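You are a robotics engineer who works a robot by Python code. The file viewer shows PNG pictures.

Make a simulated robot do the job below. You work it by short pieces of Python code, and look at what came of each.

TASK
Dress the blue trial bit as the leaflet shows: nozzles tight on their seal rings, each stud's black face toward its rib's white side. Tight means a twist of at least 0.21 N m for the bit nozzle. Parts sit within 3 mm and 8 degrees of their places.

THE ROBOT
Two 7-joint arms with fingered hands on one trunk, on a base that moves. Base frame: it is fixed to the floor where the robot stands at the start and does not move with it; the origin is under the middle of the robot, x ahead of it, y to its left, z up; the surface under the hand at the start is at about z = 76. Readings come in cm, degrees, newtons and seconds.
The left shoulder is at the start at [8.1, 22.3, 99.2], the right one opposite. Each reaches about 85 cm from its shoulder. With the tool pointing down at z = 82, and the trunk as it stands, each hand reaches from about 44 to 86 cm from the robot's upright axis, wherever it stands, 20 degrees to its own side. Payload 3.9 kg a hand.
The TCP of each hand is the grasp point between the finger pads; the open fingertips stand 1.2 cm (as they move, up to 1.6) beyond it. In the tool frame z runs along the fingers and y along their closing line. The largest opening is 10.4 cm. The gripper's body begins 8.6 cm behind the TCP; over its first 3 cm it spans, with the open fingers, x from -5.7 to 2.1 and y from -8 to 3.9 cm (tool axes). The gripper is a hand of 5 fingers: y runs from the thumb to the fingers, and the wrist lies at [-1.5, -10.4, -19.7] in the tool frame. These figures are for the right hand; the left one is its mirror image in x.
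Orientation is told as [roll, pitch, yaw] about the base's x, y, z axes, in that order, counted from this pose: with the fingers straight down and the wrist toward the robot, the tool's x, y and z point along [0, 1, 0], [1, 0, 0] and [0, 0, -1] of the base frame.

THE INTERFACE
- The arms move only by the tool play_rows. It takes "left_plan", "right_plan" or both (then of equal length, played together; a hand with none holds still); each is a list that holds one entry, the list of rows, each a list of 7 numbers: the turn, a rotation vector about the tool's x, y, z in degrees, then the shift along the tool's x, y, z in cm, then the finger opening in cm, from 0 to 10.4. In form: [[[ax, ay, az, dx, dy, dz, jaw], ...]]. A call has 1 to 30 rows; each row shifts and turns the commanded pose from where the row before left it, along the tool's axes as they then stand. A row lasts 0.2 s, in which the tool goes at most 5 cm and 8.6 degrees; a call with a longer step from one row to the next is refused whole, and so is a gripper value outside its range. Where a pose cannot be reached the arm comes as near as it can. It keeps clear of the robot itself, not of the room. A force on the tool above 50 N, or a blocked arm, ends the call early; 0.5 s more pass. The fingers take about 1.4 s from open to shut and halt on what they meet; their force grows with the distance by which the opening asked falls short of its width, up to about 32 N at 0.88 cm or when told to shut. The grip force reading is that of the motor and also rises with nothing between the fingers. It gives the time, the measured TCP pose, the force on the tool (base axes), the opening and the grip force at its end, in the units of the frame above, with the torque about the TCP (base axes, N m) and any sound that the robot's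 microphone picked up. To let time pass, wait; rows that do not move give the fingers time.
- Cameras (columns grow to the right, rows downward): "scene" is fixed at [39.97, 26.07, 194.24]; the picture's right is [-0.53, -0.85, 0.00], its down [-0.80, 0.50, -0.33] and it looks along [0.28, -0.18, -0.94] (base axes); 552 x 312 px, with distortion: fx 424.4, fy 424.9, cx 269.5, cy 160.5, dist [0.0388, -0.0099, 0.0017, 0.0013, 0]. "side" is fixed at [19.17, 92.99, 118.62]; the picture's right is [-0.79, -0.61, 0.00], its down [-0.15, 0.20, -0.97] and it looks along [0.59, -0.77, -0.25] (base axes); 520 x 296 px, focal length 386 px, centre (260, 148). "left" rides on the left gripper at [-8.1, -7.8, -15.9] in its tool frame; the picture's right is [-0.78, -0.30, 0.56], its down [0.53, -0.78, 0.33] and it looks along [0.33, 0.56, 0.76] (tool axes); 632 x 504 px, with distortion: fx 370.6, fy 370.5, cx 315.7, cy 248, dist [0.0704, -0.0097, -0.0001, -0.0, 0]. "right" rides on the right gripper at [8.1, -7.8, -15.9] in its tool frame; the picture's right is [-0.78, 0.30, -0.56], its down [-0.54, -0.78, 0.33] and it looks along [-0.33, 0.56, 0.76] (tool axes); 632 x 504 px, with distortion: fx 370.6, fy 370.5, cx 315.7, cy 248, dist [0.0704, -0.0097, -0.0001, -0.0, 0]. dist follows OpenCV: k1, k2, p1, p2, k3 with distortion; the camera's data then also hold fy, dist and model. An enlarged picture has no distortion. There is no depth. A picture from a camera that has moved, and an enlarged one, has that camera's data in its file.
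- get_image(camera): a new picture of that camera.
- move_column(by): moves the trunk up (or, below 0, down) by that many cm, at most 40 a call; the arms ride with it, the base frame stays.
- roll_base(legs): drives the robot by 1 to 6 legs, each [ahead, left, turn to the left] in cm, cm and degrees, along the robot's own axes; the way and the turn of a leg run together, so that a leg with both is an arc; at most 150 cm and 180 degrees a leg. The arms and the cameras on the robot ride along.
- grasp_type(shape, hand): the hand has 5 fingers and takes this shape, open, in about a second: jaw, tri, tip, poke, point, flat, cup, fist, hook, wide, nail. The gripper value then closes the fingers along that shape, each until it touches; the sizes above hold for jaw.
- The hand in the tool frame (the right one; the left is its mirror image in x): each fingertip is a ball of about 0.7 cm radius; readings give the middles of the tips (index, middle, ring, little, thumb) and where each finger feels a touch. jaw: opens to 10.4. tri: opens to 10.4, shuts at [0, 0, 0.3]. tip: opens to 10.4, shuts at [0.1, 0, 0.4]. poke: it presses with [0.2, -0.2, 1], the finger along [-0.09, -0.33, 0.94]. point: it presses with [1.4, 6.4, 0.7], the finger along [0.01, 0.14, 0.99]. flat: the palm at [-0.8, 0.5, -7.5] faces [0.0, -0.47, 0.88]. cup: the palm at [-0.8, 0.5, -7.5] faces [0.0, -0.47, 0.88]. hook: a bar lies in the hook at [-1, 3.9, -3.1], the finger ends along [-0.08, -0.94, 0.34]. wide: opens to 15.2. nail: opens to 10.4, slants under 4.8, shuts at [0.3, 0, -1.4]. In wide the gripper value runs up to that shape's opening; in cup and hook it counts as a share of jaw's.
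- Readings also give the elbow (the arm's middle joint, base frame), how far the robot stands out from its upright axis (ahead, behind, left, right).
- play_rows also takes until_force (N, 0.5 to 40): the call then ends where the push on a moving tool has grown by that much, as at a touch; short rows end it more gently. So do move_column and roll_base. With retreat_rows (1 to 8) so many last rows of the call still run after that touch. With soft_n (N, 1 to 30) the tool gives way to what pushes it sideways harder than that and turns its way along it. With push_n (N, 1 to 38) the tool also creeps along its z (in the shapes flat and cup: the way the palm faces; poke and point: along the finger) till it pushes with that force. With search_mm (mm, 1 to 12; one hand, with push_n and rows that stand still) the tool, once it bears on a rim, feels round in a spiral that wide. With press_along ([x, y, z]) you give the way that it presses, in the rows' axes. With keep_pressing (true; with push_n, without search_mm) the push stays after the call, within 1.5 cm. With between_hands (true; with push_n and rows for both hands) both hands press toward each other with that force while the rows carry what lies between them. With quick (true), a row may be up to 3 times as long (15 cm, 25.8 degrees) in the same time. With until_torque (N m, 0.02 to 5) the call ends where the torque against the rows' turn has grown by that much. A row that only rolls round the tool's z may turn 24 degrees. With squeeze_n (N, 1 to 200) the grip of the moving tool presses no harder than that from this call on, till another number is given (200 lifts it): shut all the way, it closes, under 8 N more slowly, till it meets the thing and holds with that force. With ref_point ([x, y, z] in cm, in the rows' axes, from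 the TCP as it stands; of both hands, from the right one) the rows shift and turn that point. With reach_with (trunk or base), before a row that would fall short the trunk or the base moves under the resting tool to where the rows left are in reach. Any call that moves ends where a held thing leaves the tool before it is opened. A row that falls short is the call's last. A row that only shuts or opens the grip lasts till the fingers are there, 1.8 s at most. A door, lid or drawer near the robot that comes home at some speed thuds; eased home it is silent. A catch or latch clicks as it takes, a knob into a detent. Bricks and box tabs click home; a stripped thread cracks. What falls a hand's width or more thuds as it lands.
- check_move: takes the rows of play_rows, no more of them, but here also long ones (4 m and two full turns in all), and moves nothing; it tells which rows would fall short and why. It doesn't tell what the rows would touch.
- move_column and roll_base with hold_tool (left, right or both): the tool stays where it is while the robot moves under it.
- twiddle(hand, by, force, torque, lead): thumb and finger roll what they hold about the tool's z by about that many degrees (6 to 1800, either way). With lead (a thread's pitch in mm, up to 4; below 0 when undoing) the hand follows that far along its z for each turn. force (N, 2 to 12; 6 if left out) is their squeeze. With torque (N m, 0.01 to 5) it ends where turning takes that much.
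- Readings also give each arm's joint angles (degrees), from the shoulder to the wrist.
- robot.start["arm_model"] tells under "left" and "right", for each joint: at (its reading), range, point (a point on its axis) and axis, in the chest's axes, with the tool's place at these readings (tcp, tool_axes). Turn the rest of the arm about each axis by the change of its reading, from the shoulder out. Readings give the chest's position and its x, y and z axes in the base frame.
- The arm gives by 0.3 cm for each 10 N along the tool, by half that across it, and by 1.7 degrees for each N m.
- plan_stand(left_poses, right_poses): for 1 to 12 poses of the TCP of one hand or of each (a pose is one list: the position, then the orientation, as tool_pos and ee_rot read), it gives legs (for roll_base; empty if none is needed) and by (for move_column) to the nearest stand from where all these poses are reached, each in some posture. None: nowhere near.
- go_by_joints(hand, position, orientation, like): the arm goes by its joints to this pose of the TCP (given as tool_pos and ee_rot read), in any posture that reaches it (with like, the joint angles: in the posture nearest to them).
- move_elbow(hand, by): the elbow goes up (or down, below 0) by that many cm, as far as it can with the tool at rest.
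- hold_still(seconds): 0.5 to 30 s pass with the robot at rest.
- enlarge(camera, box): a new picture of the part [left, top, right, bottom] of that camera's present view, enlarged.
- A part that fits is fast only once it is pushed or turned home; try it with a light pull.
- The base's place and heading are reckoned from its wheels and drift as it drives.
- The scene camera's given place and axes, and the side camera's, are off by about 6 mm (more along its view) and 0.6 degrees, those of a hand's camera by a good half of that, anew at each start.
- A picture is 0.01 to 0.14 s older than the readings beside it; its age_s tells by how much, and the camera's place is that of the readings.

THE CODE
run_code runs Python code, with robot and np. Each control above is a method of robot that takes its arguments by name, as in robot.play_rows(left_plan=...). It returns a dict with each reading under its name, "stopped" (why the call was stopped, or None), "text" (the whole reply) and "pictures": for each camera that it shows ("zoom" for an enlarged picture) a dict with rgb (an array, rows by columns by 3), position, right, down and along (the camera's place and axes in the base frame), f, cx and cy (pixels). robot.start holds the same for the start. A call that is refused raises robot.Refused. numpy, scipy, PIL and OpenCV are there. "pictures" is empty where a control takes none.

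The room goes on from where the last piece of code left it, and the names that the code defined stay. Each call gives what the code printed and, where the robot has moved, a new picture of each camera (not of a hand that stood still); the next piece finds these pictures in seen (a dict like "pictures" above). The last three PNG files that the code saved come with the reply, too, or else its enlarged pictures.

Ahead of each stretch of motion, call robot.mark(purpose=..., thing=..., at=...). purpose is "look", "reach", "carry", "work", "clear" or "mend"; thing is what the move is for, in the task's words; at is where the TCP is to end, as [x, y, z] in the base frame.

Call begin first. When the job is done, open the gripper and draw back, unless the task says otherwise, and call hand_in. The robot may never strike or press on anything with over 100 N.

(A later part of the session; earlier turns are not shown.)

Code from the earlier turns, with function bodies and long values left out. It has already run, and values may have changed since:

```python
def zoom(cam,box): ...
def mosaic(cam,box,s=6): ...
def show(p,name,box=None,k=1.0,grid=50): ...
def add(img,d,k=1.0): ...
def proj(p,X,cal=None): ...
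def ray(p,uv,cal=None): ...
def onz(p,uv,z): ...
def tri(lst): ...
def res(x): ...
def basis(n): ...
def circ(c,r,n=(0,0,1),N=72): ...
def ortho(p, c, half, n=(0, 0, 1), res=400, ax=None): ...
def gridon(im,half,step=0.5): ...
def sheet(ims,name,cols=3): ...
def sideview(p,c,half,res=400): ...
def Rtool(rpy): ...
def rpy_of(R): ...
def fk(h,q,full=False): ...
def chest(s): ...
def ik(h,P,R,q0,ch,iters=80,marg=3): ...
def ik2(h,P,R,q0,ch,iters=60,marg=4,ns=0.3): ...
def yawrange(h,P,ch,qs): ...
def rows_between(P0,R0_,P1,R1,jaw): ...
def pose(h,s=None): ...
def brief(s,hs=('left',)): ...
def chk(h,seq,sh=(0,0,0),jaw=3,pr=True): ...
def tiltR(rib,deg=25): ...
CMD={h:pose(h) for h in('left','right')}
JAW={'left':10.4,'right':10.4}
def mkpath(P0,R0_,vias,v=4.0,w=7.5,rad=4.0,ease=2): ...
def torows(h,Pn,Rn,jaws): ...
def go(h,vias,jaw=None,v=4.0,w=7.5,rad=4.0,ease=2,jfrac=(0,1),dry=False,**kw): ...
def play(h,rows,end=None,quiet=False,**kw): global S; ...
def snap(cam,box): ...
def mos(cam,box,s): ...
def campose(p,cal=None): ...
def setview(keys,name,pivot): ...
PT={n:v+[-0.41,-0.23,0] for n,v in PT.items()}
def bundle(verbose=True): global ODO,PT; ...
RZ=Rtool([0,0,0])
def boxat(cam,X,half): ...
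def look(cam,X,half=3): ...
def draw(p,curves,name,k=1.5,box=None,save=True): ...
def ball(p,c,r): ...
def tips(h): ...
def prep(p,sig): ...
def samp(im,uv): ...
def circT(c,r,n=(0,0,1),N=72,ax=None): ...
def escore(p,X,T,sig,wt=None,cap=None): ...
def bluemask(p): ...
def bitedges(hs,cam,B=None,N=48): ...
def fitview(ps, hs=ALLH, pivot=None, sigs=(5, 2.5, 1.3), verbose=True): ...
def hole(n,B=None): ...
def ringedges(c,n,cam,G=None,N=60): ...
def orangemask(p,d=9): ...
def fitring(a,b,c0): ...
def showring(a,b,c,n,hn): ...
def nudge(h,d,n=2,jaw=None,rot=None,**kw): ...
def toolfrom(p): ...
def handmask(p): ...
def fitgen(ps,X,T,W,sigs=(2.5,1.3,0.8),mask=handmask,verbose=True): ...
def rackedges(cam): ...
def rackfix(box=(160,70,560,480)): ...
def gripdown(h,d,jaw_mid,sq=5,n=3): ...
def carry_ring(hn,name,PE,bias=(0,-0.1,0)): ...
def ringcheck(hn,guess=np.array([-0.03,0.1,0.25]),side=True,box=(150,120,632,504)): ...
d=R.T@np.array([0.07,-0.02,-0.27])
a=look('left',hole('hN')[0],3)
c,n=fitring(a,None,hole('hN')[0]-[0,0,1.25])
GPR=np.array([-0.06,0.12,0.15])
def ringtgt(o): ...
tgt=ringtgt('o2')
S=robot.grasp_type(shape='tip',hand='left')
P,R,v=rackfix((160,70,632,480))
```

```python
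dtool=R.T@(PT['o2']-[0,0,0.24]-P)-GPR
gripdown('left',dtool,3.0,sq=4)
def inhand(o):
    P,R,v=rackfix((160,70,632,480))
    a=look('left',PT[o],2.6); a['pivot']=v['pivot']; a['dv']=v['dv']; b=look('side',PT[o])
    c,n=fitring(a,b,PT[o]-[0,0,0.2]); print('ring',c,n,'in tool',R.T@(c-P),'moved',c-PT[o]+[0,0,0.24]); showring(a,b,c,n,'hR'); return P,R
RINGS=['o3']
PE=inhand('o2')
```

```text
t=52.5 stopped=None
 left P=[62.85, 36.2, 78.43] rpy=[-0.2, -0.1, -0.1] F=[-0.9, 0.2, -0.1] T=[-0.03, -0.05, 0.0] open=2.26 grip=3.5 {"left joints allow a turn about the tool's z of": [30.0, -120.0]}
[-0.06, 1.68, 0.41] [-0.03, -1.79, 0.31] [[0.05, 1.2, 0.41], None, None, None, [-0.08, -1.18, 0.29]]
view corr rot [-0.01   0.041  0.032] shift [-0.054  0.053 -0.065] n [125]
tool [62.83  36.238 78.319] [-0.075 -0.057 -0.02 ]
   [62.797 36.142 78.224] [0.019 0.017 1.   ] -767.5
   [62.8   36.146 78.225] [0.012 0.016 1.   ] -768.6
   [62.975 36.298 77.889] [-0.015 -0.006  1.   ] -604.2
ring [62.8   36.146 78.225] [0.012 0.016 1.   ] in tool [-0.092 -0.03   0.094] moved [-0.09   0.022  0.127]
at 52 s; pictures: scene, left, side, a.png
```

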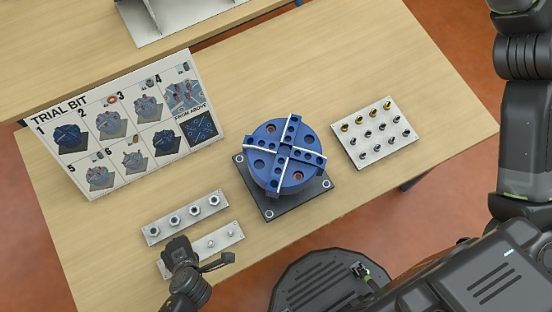

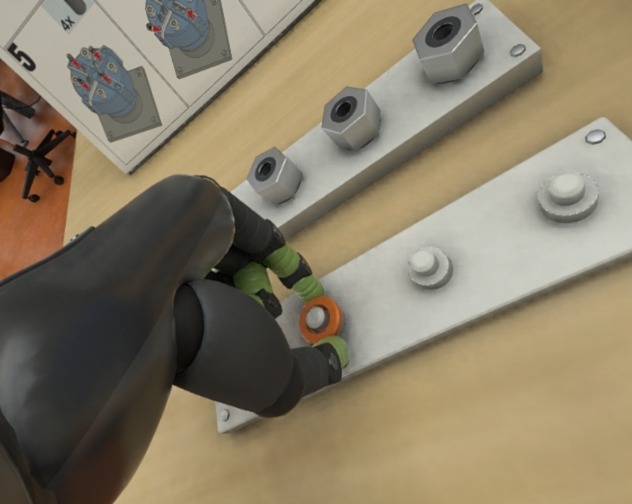

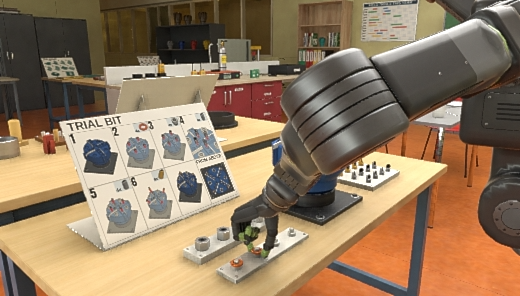

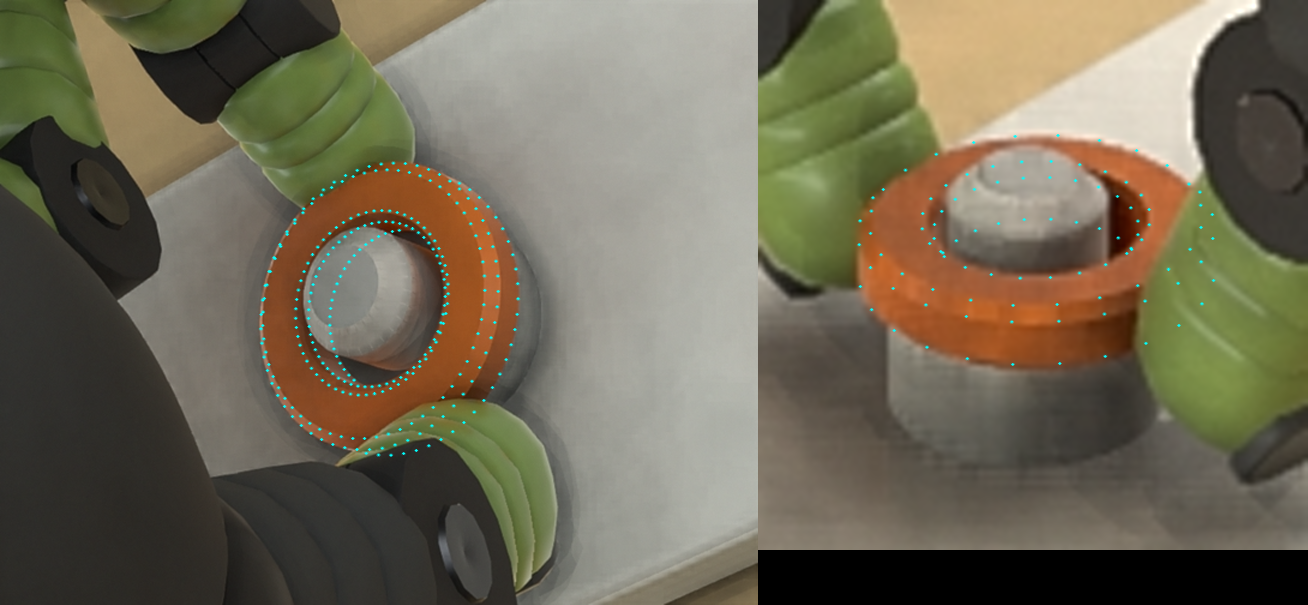

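```python
def carry_ring(hn,name,PE,bias=(0,-0.2,0)):
    hc=hole(hn)[0]; tgt=hc+[0,0,1.5]-RZ@np.array([-0.06,0.02,0.14])+bias
    robot.mark(purpose='carry',thing=name,at=[float(x) for x in tgt-[0,0,0.55]])
    P,R=PE; CMD['left']=PE
    Pn1,Rn1=mkpath(P,R,[(P+[0,0,1.2],R)],v=0.6,ease=0)
    mid=np.array([65.5,19,98.])
    Pn2,Rn2=mkpath(Pn1[-1],Rn1[-1],[(P+[0.2,-0.5,5],R),(mid,0),(tgt+[0,0,2.8],0),(tgt,0)],v=3.8,rad=3,ease=2)
    Pn=np.r_[Pn1,Pn2]; Rn=np.r_[Rn1,Rn2]
    rows,end=torows('left',Pn,Rn,[0]*len(Pn))
    play('left',rows,end); print(S.get('left_touch'))
carry_ring('hR','third seal ring to the right nozzle hole',PE)
if not S['stopped']: c,n,P,R=ringcheck('hR',guess=np.array([-0.06,0.02,0.14]),box=(150,140,500,504))
```

```text
t=57.4 stopped=None
 left P=[69.67, -4.67, 95.27] rpy=[-0.1, 0.0, -0.1] F=[1.0, 0.0, -1.1] T=[-0.02, -0.02, -0.02] open=1.94 grip=4.0 {"left joints allow a turn about the tool's z of": [170.0, -80.0]}
  err [0.155 0.048 0.027] [-0.1  0.  -0.1]
[[-0.01, 1.21, 0.42], None, None, None, [0.05, -1.18, 0.35]]
view corr rot [ 0.098  0.004 -0.074] shift [ 0.091 -0.045 -0.092] n [471]
   [69.659 -4.859 95.352] [ 0.051 -0.009  1.   ] -973.4
   [69.748 -4.772 95.174] [0.012 0.006 1.   ] -1045.4
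   [69.751 -4.77  95.169] [0.011 0.009 1.   ] -1046.9
tool [69.762 -4.673 95.25 ] ring [69.751 -4.77  95.169] [0.011 0.009 1.   ] ring-hole [ 0.216 -0.192  1.566] in tool [-0.097 -0.011  0.08 ]
at 57 s; pictures: scene, left, side, c.png, a.png
```

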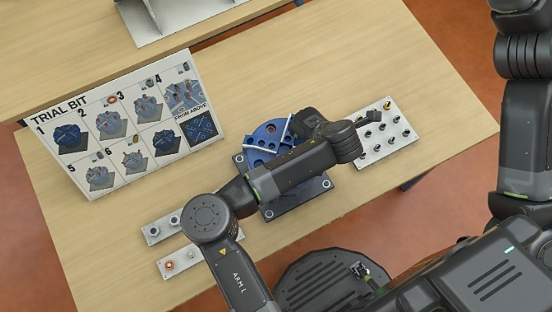

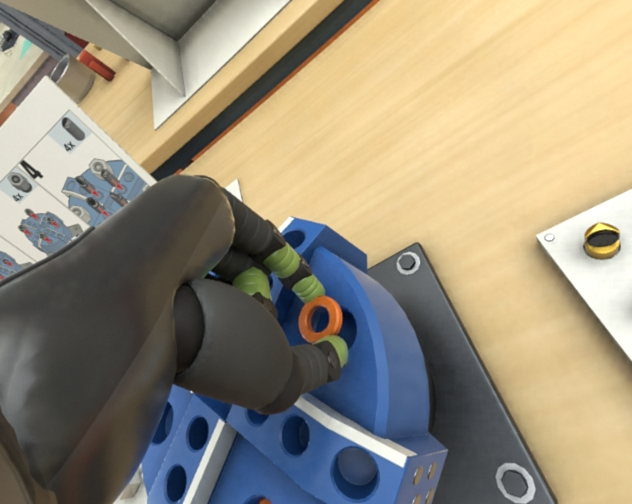

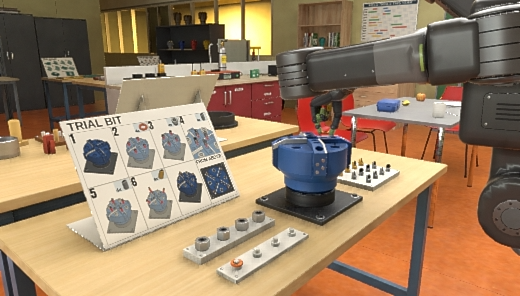

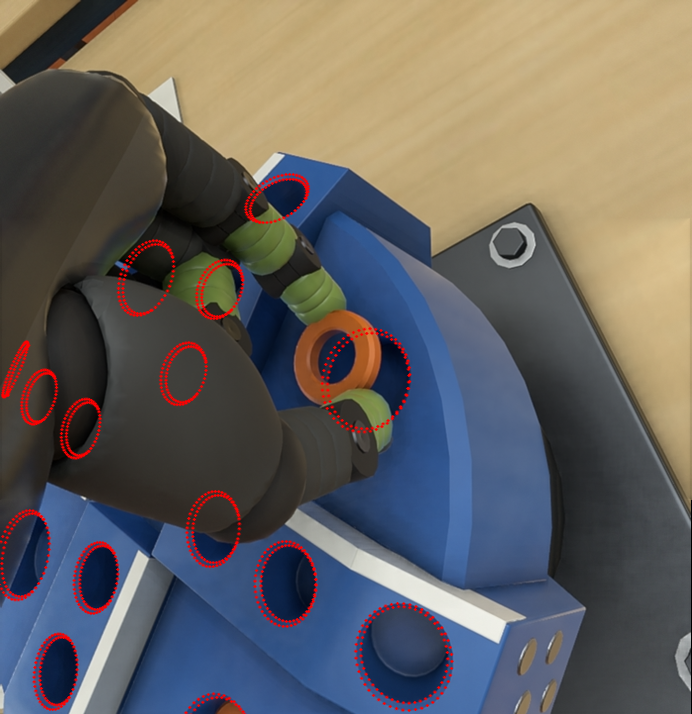

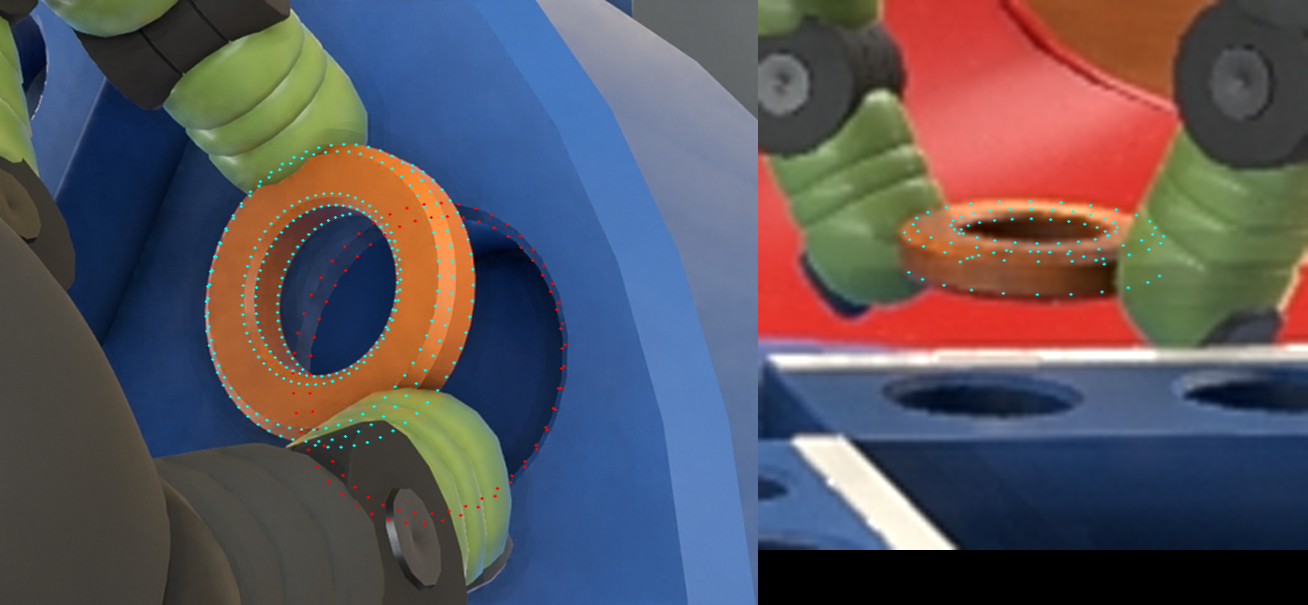

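```python
def shift(h,d,n=2,jaw=None,R=None,extra=[],**kw):
    R=pose(h)[1] if R is None else R; dt=R.T@np.array(d,float)/n; j=JAW[h] if jaw is None else jaw
    return play(h,[[0,0,0,*map(float,dt),j]]*n+extra,**kw)
shift('left',[-0.225,0.18,-0.6])
c,n,P,R=ringcheck('hR',guess=np.array([-0.09,0.0,0.1]),box=(150,140,500,504))
```

```text
t=58.3 stopped=None
 left P=[69.52, -4.59, 94.74] rpy=[-0.1, -0.1, -0.1] F=[1.2, 0.3, 0.1] T=[-0.01, 0.02, 0.0] open=1.94 grip=4.0 {"left joints allow a turn about the tool's z of": [170.0, -90.0]}
view corr rot [ 0.029 -0.066 -0.018] shift [-0.031  0.008  0.022] n [412]
   [69.4   -4.751 94.685] [0.055 0.005 1.   ] -1068.5
   [69.471 -4.683 94.551] [0.015 0.007 1.   ] -1093.3
   [69.558 -4.589 94.363] [ 0.016 -0.016  1.   ] -1023.7
tool [69.479 -4.587 94.635] ring [69.471 -4.683 94.551] [0.015 0.007 1.   ] ring-hole [-0.064 -0.105  0.948] in tool [-0.097 -0.008  0.085]
at 58 s; pictures: scene, left, side, c.png, a.png
```

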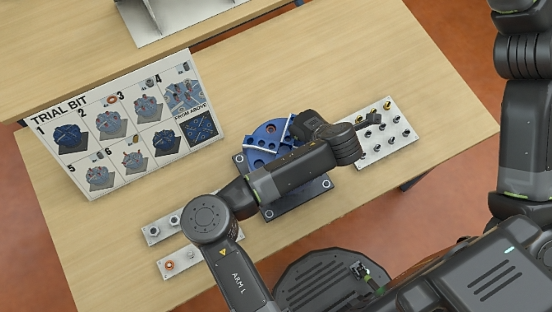

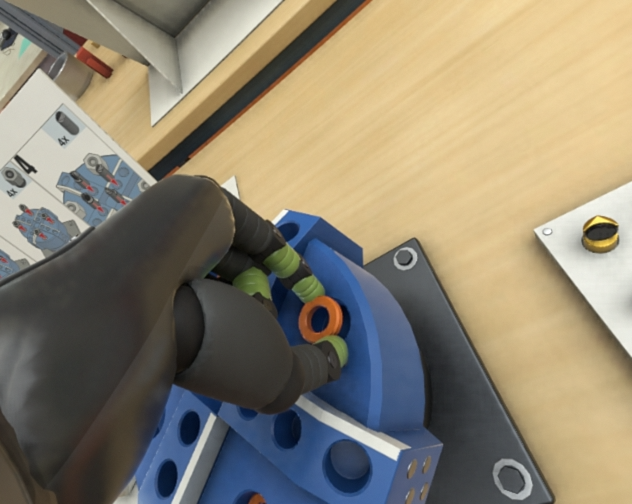

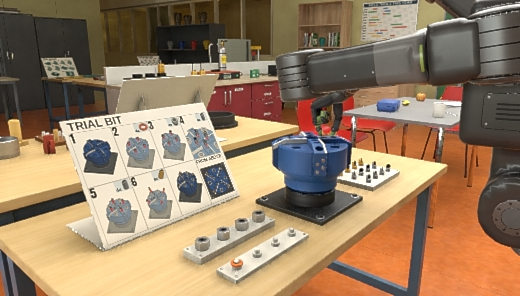

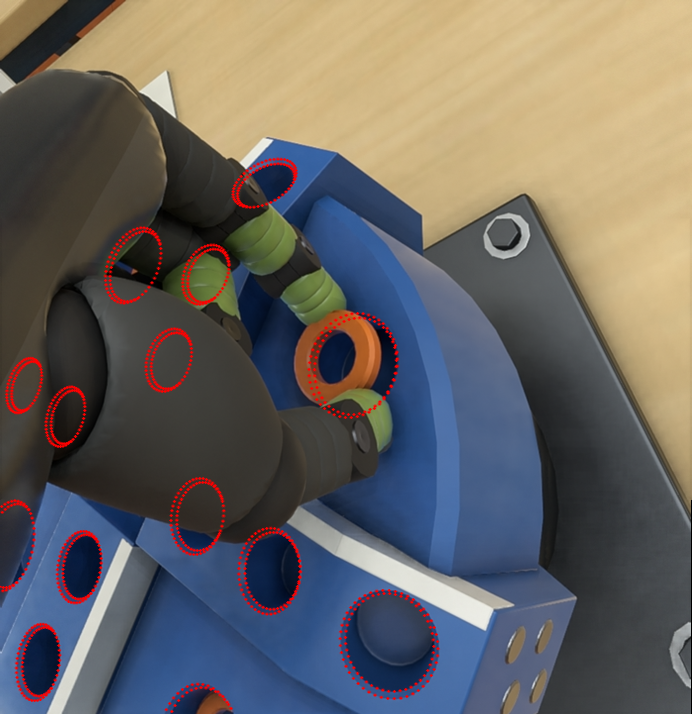

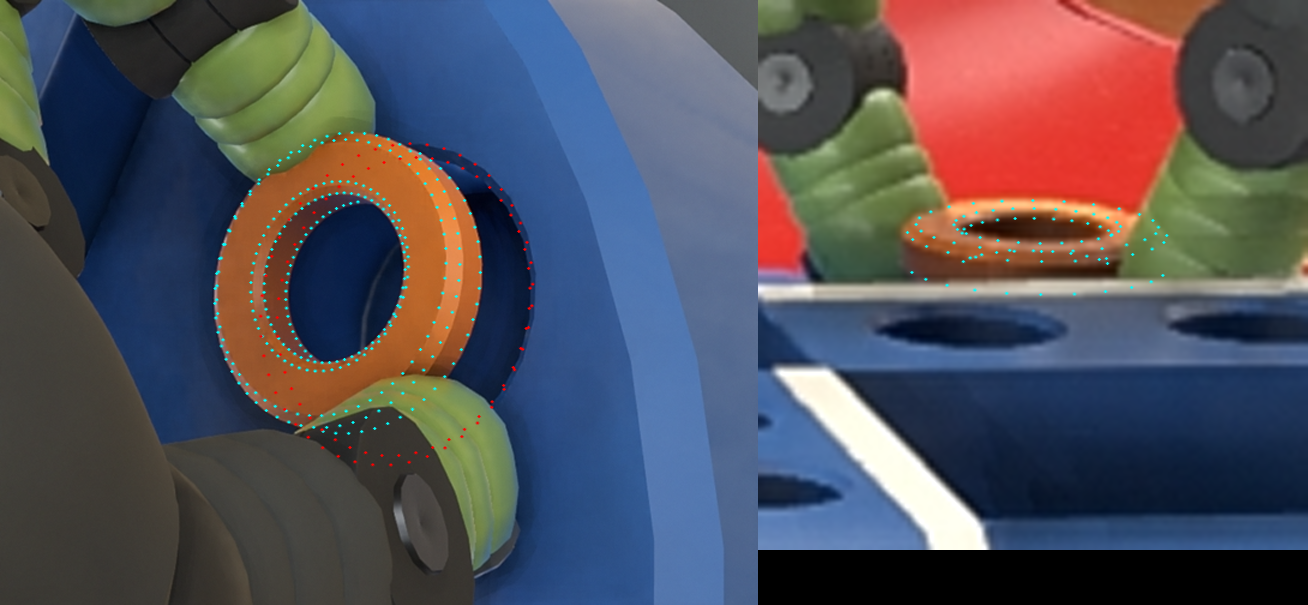

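```python
shift('left',[0.05,0.1,-0.02],n=1,extra=[[0,0,0,0,0,0,0],[0,0,0,0,0,0,3.3]])
def seated(hn,box):
    v=mos('left',box,2); dv=fitview(v,sigs=(3,1.5,0.9)); P,R=toolfrom(v); CMD['left']=(P,R)
    a=look('left',hole(hn)[0],3); a['pivot']=v['pivot']; a['dv']=v['dv']
    c,n=fitring(a,None,hole(hn)[0]-[0,0,1.25]); print('ring in hole',c-hole(hn)[0],n); showring(a,None,c,n,hn); return P,R
P,R=seated('hR',(150,140,500,504))
```

```text
t=60.2 stopped=None
 left P=[69.52, -4.55, 94.71] rpy=[-0.1, 0.0, -0.1] F=[0.5, 0.2, 3.1] T=[-0.04, 0.05, 0.0] open=3.68 grip=3.9 {"left joints allow a turn about the tool's z of": [170.0, -90.0]}
view corr rot [-0.005 -0.094 -0.028] shift [-0.02   0.011  0.015] n [390]
   [69.614 -4.642 92.326] [0.036 0.033 1.   ] -493.4
   [69.657 -4.602 92.232] [0.034 0.032 1.   ] -489.7
   [69.631 -4.623 92.283] [0.038 0.032 1.   ] -493.9
ring in hole [ 0.096 -0.045 -1.32 ] [0.038 0.032 0.999]
at 60 s; pictures: scene, left, side, a.png
```

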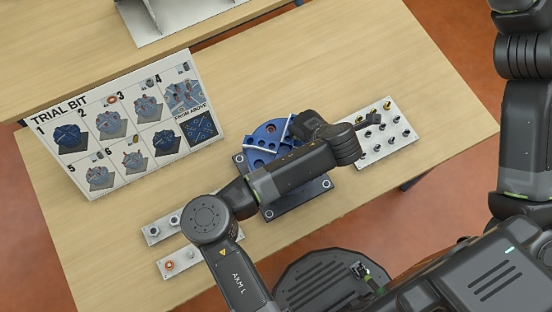

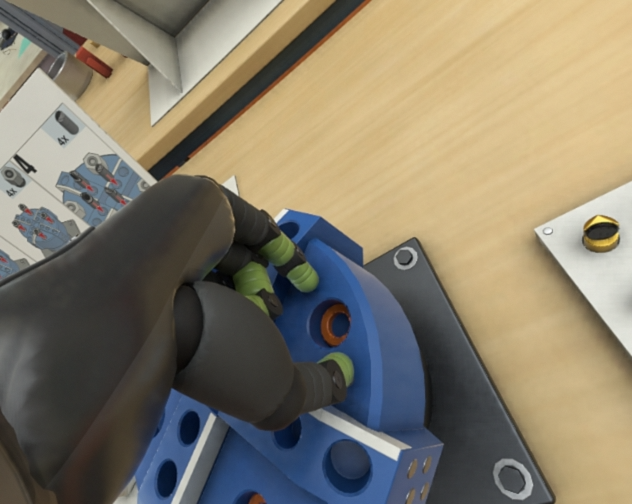

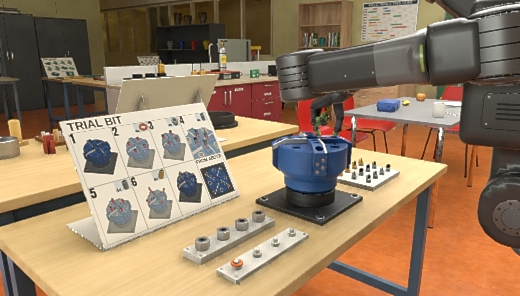

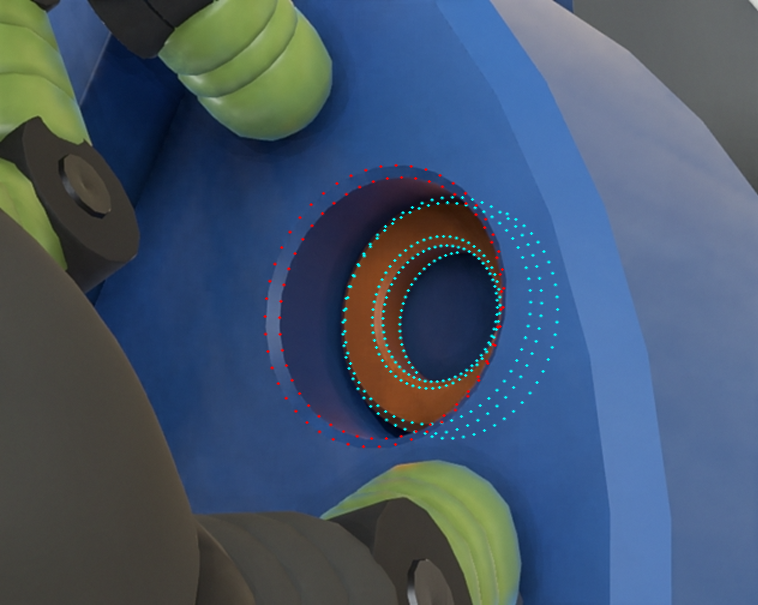

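```python
GPR=np.array([-0.07,0.05,0.14])
tgt=ringtgt('o3')
robot.mark(purpose='reach',thing='fourth seal ring',at=[float(x) for x in tgt])
go('left',[(P+[0,0,4],0),([66,19,98.5],0),(tgt+[0,-1,8],0),(tgt+[0.1,0,1.6],0)],v=4,rad=4)
P,R,v=rackfix((200,20,632,440)); print('ring in tool',R.T@(PT['o3']-[0,0,0.24]-P),S['left_fingertips'])
```

```text
t=60.9 stopped=stopped in row 2 (left hand): the held thing left the tool; the commanded pose is now the measured one
 left P=[69.46, -4.52, 94.73] rpy=[-0.1, -0.1, -0.1] F=[0.1, 0.1, 3.9] T=[0.03, -0.02, -0.02] open=3.23 grip=0.1 {"left joints allow a turn about the tool's z of": [170.0, -90.0], 'stopped in row 2 (left hand)': 'the held thing left the tool; the commanded pose is now the measured one'}
  err [  6.164 -46.716  14.889] [-0.1 -0.1 -0.1]
view corr rot [-0.047 -0.002 -0.02 ] shift [-0.41  -0.022  0.105] n [24]
tool [68.942 -4.497 94.768] [ 0.038 -0.087 -0.082]
ring in tool [46.604 -5.788 16.69 ] [[0.0, 2.35, 0.34], [0.82, -0.38, -4.81], [2.42, -0.74, -5.67], [3.68, -0.73, -6.19], [0.03, -2.33, 0.26]]
at 61 s; pictures: scene, left, side, a.png
```

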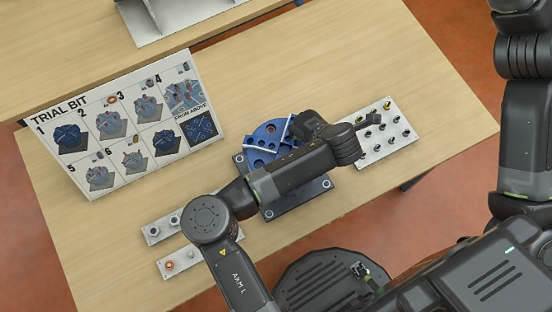

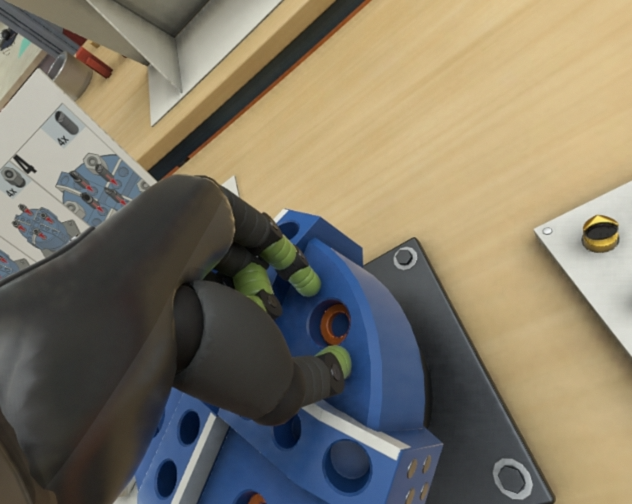

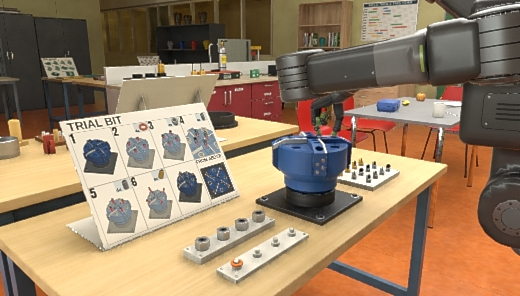

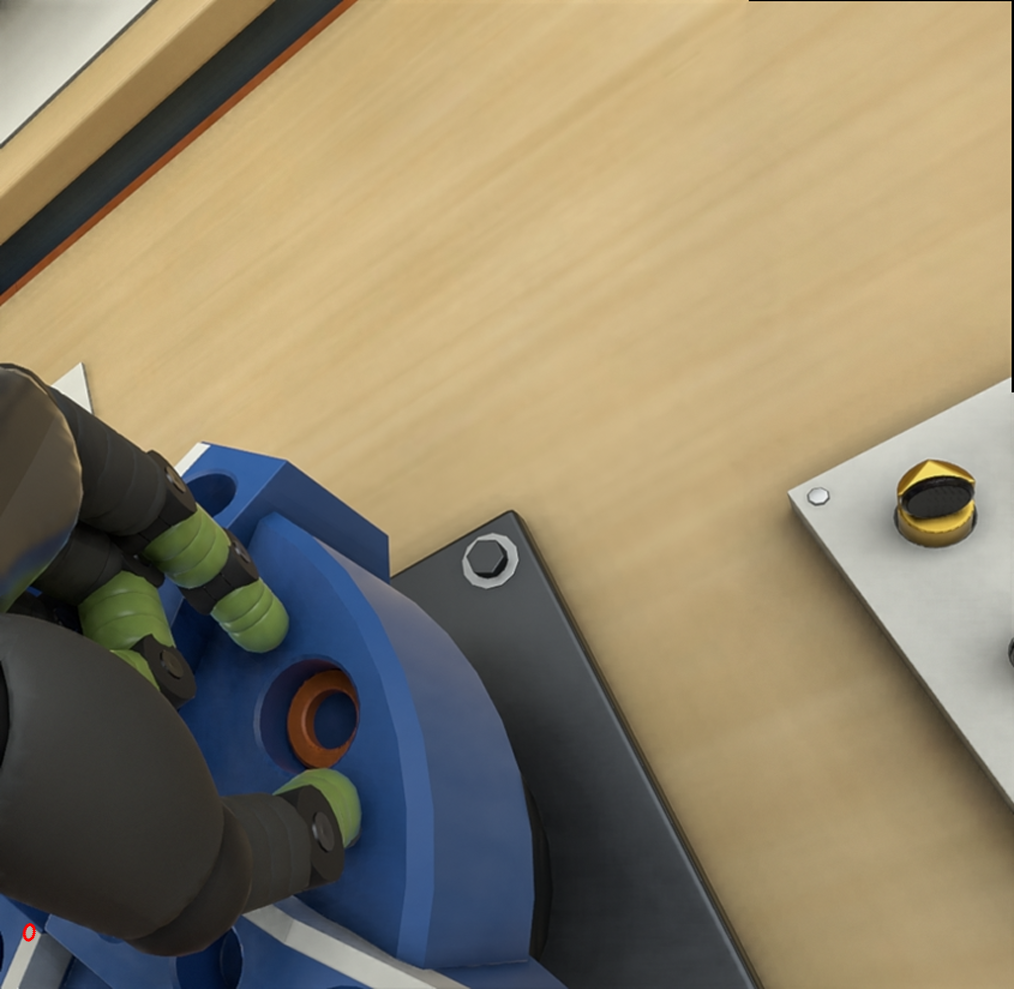

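```python
P=np.array([69.48,-4.53,94.62]); R=RZ; CMD['left']=(P,R)
go('left',[(P+[0,0,4],0),([66,19,98.5],0),(tgt+[0,-1,8],0),(tgt+[0.1,0,1.6],0)],v=4,rad=4,squeeze_n=200)
if not S['stopped']:
    P,R,v=rackfix((200,20,632,440)); print('ring in tool',R.T@(PT['o3']-[0,0,0.24]-P),S['left_fingertips'])
```

```text
t=65.5 stopped=None
 left P=[63.44, 42.27, 79.81] rpy=[-0.2, 0.0, -0.1] F=[-0.2, -0.8, -0.5] T=[0.01, 0.01, 0.0] open=3.32 grip=0.1 {"left joints allow a turn about the tool's z of": [10.0, -130.0]}
  err [ 0.144  0.074 -0.031] [-0.2  0.  -0.1]
view corr rot [-0.047 -0.039  0.118] shift [0.023 0.028 0.068] n [244]
tool [63.335 42.376 79.662] [-0.059 -0.086  0.055]
ring in tool [-0.248 -0.092  1.562] [[0.05, 2.5, 0.43], [0.9, -0.4, -4.67], [2.43, -0.69, -5.63], [3.68, -0.73, -6.19], [0.06, -2.4, 0.31]]
at 66 s; pictures: scene, left, side, a.png
```

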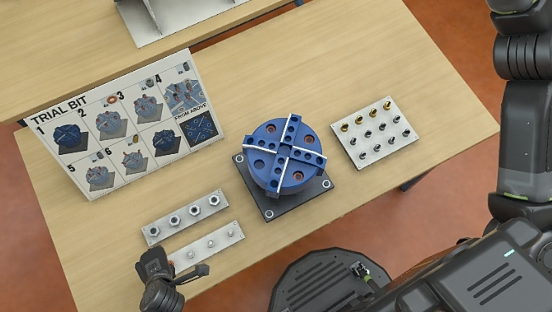

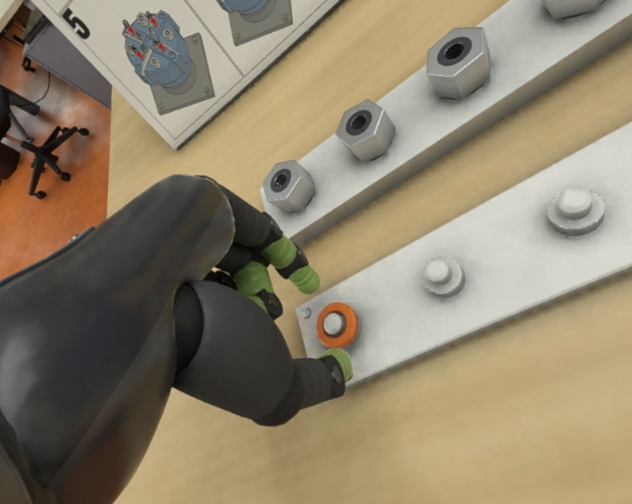

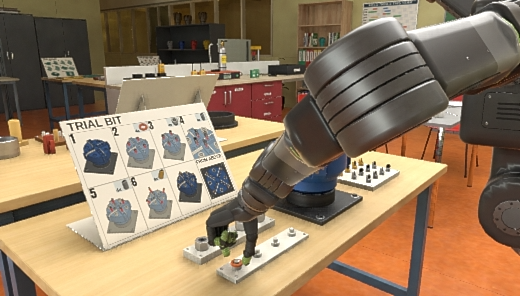

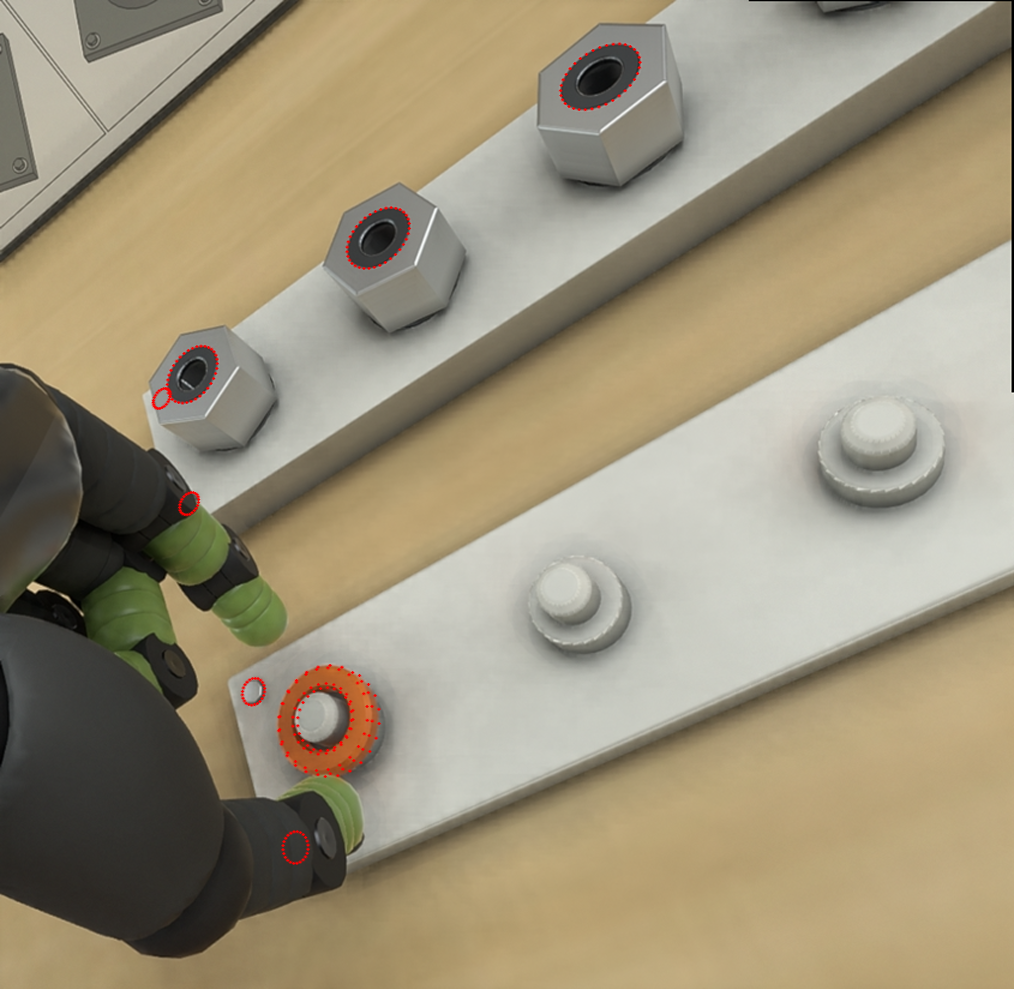

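```python
dtool=R.T@(PT['o3']-[0,0,0.24]-P)-GPR
gripdown('left',dtool+[0,0,0.02],3.0,sq=4.5)
PE=(P+R@dtool,R)
a=look('left',PT['o3'],2.6); b=look('side',PT['o3']); Pc,Rc=toolfrom(a)
c,n=fitring(a,None,PT['o3']-[0,0,0.2]); print('in tool',Rc.T@(c-Pc),n); showring(a,b,c,n,'hL')
```

```text
t=67.5 stopped=None
 left P=[63.09, 41.98, 78.41] rpy=[-0.2, -0.1, -0.1] F=[-0.3, 0.8, -0.1] T=[0.0, -0.02, -0.04] open=2.01 grip=4.7 {"left joints allow a turn about the tool's z of": [20.0, -130.0]}
[-0.02, 1.76, 0.44] [0.06, -1.82, 0.28] [[-0.06, 1.15, 0.32], None, None, None, [-0.16, -1.26, 0.29]]
   [63.165 42.116 78.126] [-0.     0.013  1.   ] -429.2
   [63.116 42.067 78.22 ] [0.021 0.023 1.   ] -430.6
   [63.119 42.069 78.218] [0.018 0.018 1.   ] -431.1
in tool [0.164 0.04  0.263] [0.018 0.018 1.   ]
at 68 s; pictures: scene, left, side, a.png
```

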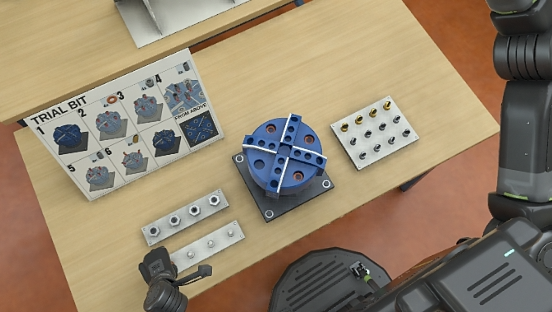

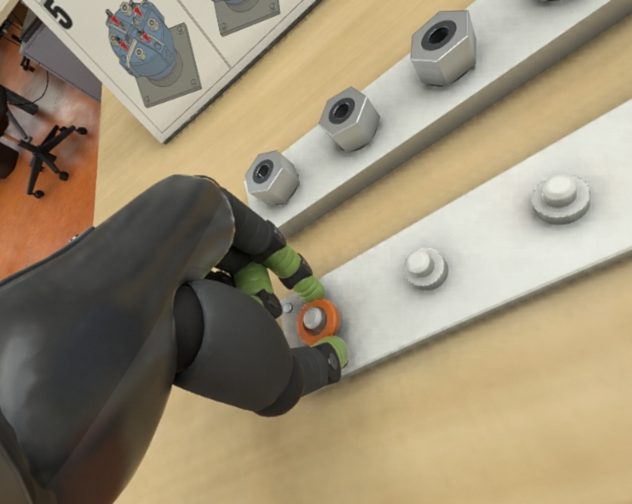

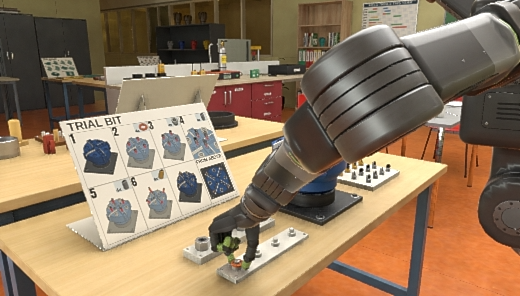

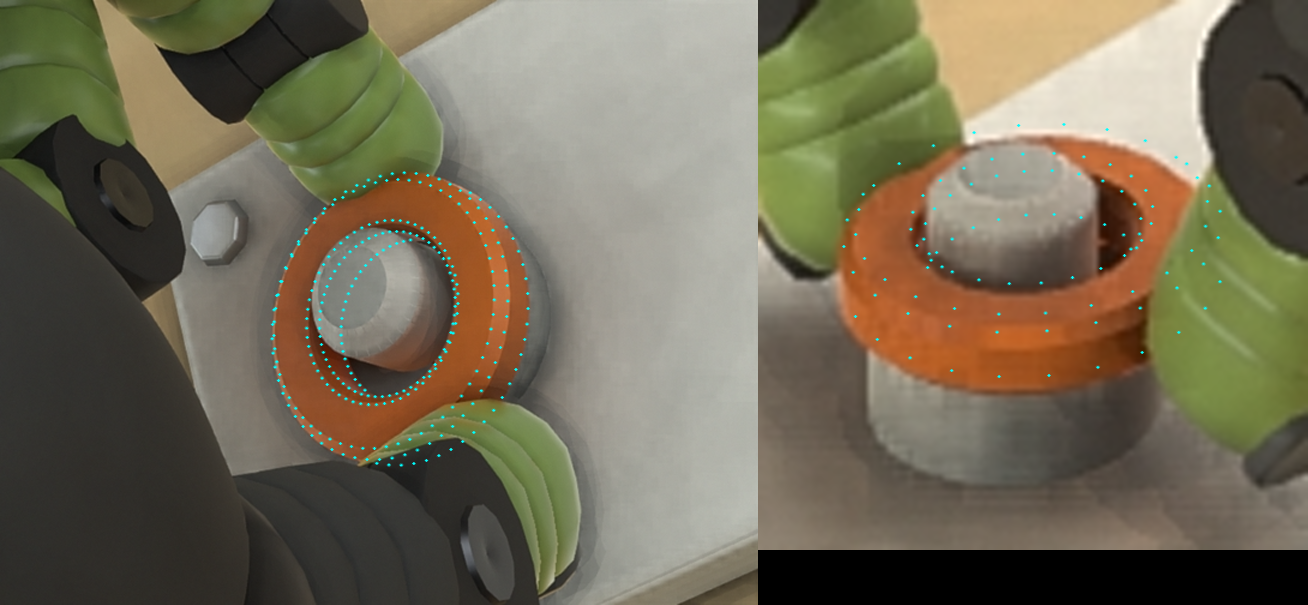

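```python
RINGS=[]
def inhand(o,box):
    P,R,v=rackfix(box)
    a=look('left',PT[o],2.6); a['pivot']=v['pivot']; a['dv']=v['dv']; b=look('side',PT[o])
    c,n=fitring(a,b,PT[o]-[0,0,0.2]); print('ring',c,n,'in tool',R.T@(c-P),'moved',c-PT[o]+[0,0,0.24]); showring(a,b,c,n,'hR'); return P,R
PE=inhand('o3',(200,0,632,400))
```

```text
view corr rot [-0.045 -0.     0.086] shift [ 0.02   0.132 -0.097] n [134]
tool [63.098 42.038 78.384] [-0.128 -0.096 -0.07 ]
   [63.132 42.113 78.318] [-0.142  0.042  1.   ] -686.9
   [63.104 42.164 78.191] [0.005 0.03  1.   ] -767.1
   [63.104 42.166 78.189] [0.01  0.029 1.   ] -769.8
ring [63.104 42.166 78.189] [0.01  0.029 1.   ] in tool [0.128 0.005 0.195] moved [-0.142  0.04   0.088]
at 68 s; pictures: a.png
```

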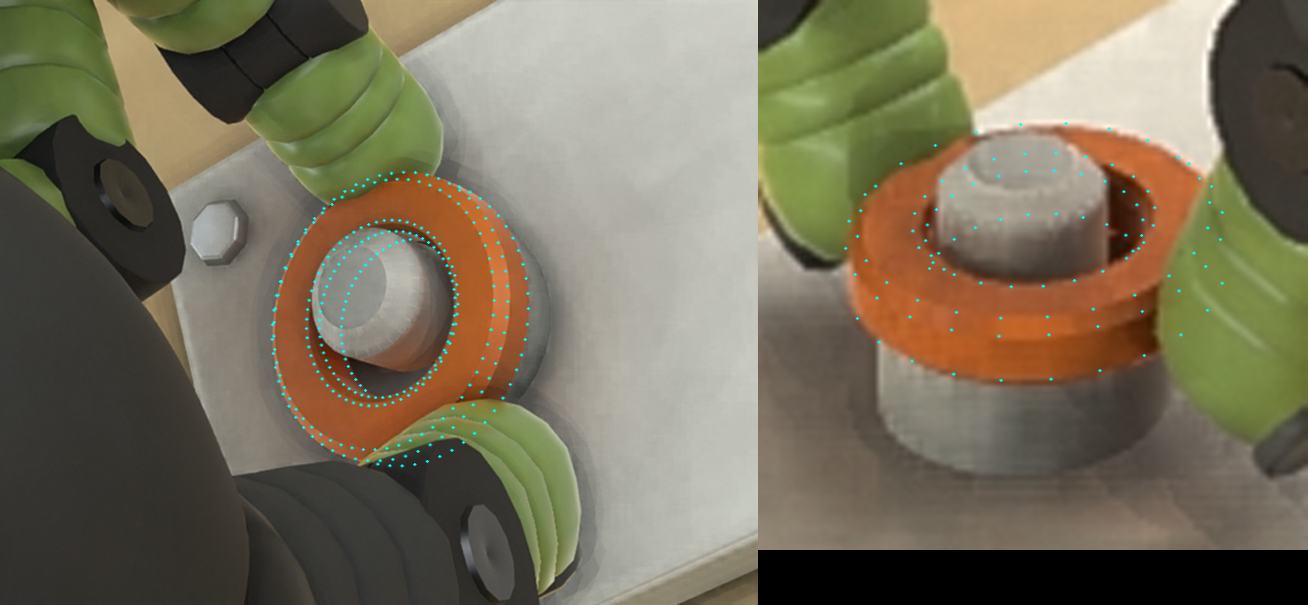

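```python
robot.mark(purpose='mend',thing='fourth seal ring: centre the pinch',at=[63.17,42.22,78.3])
play('left',[[0,0,0,0,0,0,2.9],[0,0,0,0.18,0.05,0.09,2.9],[0,0,0,0,0,0,2.9],[0,0,0,0,0,0,0]],squeeze_n=4.5); print(S.get('left_touch'))
PE=inhand('o3',(200,0,632,400))
```

```text
t=70.3 stopped=None
 left P=[63.12, 42.36, 78.42] rpy=[-0.2, -0.1, -0.1] F=[0.7, -0.1, -0.2] T=[-0.03, -0.02, -0.03] open=2.4 grip=4.8 {"left joints allow a turn about the tool's z of": [20.0, -130.0]}
[[0.05, 1.18, 0.25], None, None, None, [-0.11, -1.2, 0.23]]
view corr rot [ 0.022 -0.084  0.037] shift [ 0.047 -0.011 -0.002] n [153]
tool [63.123 42.233 78.287] [-0.067 -0.171  0.03 ]
   [63.105 42.142 78.183] [0.03  0.004 1.   ] -734.5
   [63.104 42.142 78.184] [0.029 0.006 1.   ] -734.0
   [63.245 42.276 77.901] [-0.004 -0.006  1.   ] -587.1
ring [63.105 42.142 78.183] [0.03  0.004 1.   ] in tool [-0.091 -0.018  0.104] moved [-0.141  0.016  0.082]
at 70 s; pictures: scene, left, side, a.png
```

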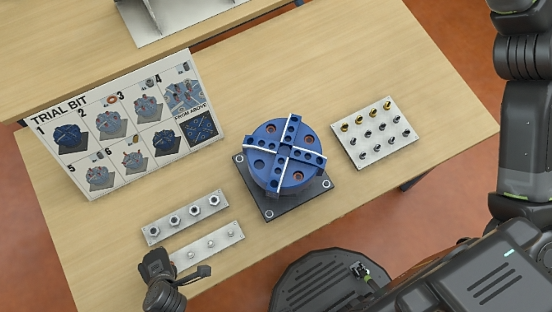

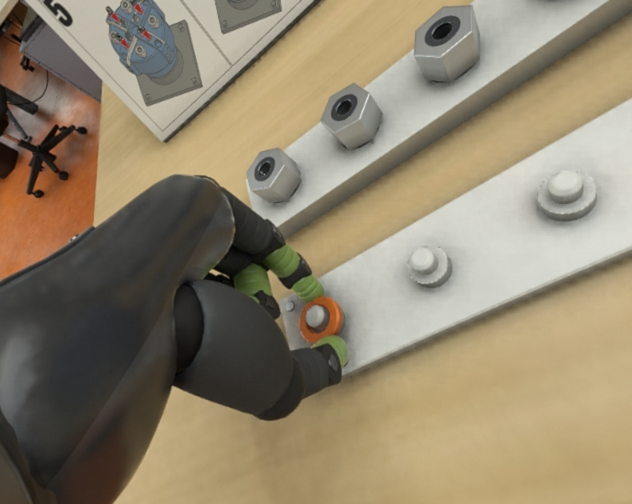

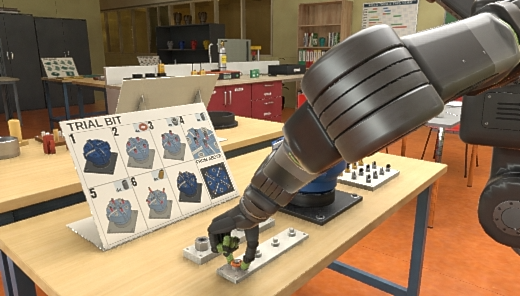

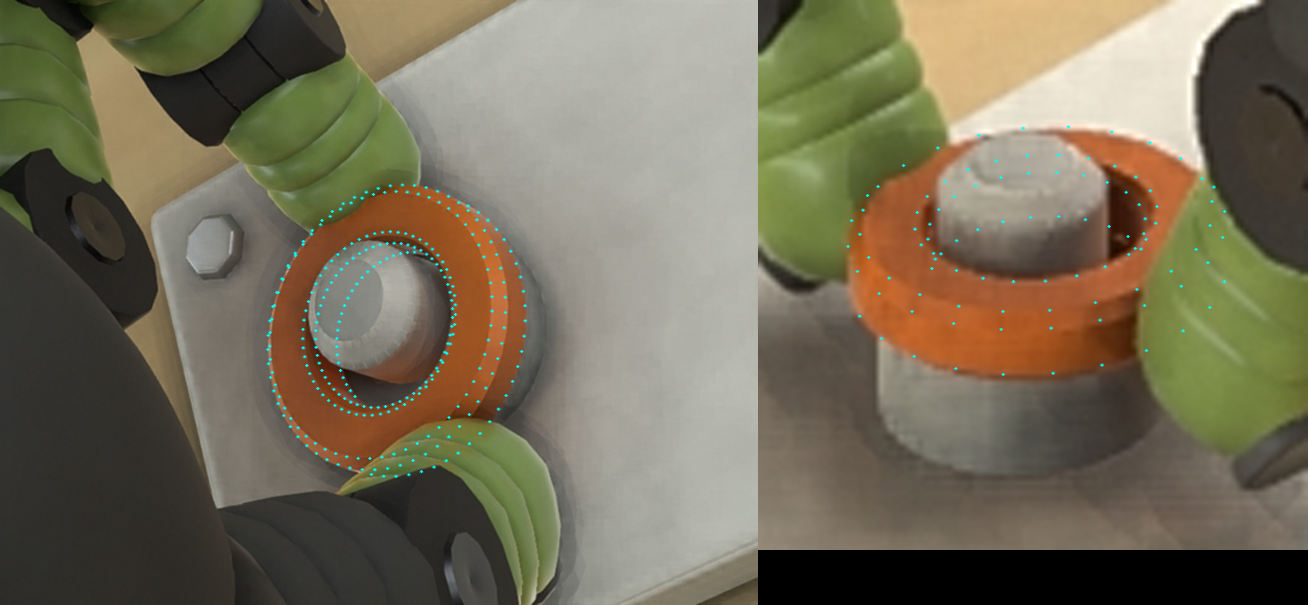

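```python
carry_ring('hL','fourth seal ring to the left nozzle hole',PE,bias=(-0.1,-0.05,0))
if not S['stopped']: c,n,P,R=ringcheck('hL',guess=np.array([-0.09,0.0,0.1]),box=(230,100,632,480))
```

```text
t=74.7 stopped=None
 left P=[70.36, 9.84, 95.08] rpy=[0.1, 0.2, 0.0] F=[-0.4, -0.5, 0.4] T=[0.02, 0.01, 0.0] open=2.13 grip=4.5 {"left joints allow a turn about the tool's z of": [230.0, -100.0]}
  err [ 0.099 -0.006 -0.163] [ 0.1  0.2 -0. ]
[[0.02, 1.14, 0.41], None, None, None, [-0.02, -1.19, 0.26]]
view corr rot [-0.091 -0.053  0.037] shift [ 0.111 -0.151  0.028] n [935]
   [70.381  9.558 94.811] [0.039 0.013 1.   ] -1022.7
   [70.388  9.566 94.803] [-0.01   0.027  1.   ] -1014.8
   [70.381  9.553 94.824] [0.019 0.019 1.   ] -1015.7
tool [70.463  9.676 94.908] ring [70.381  9.558 94.811] [0.039 0.013 0.999] ring-hole [-0.001 -0.278  1.208] in tool [-0.118 -0.082  0.098]
at 75 s; pictures: scene, left, side, c.png, a.png
```

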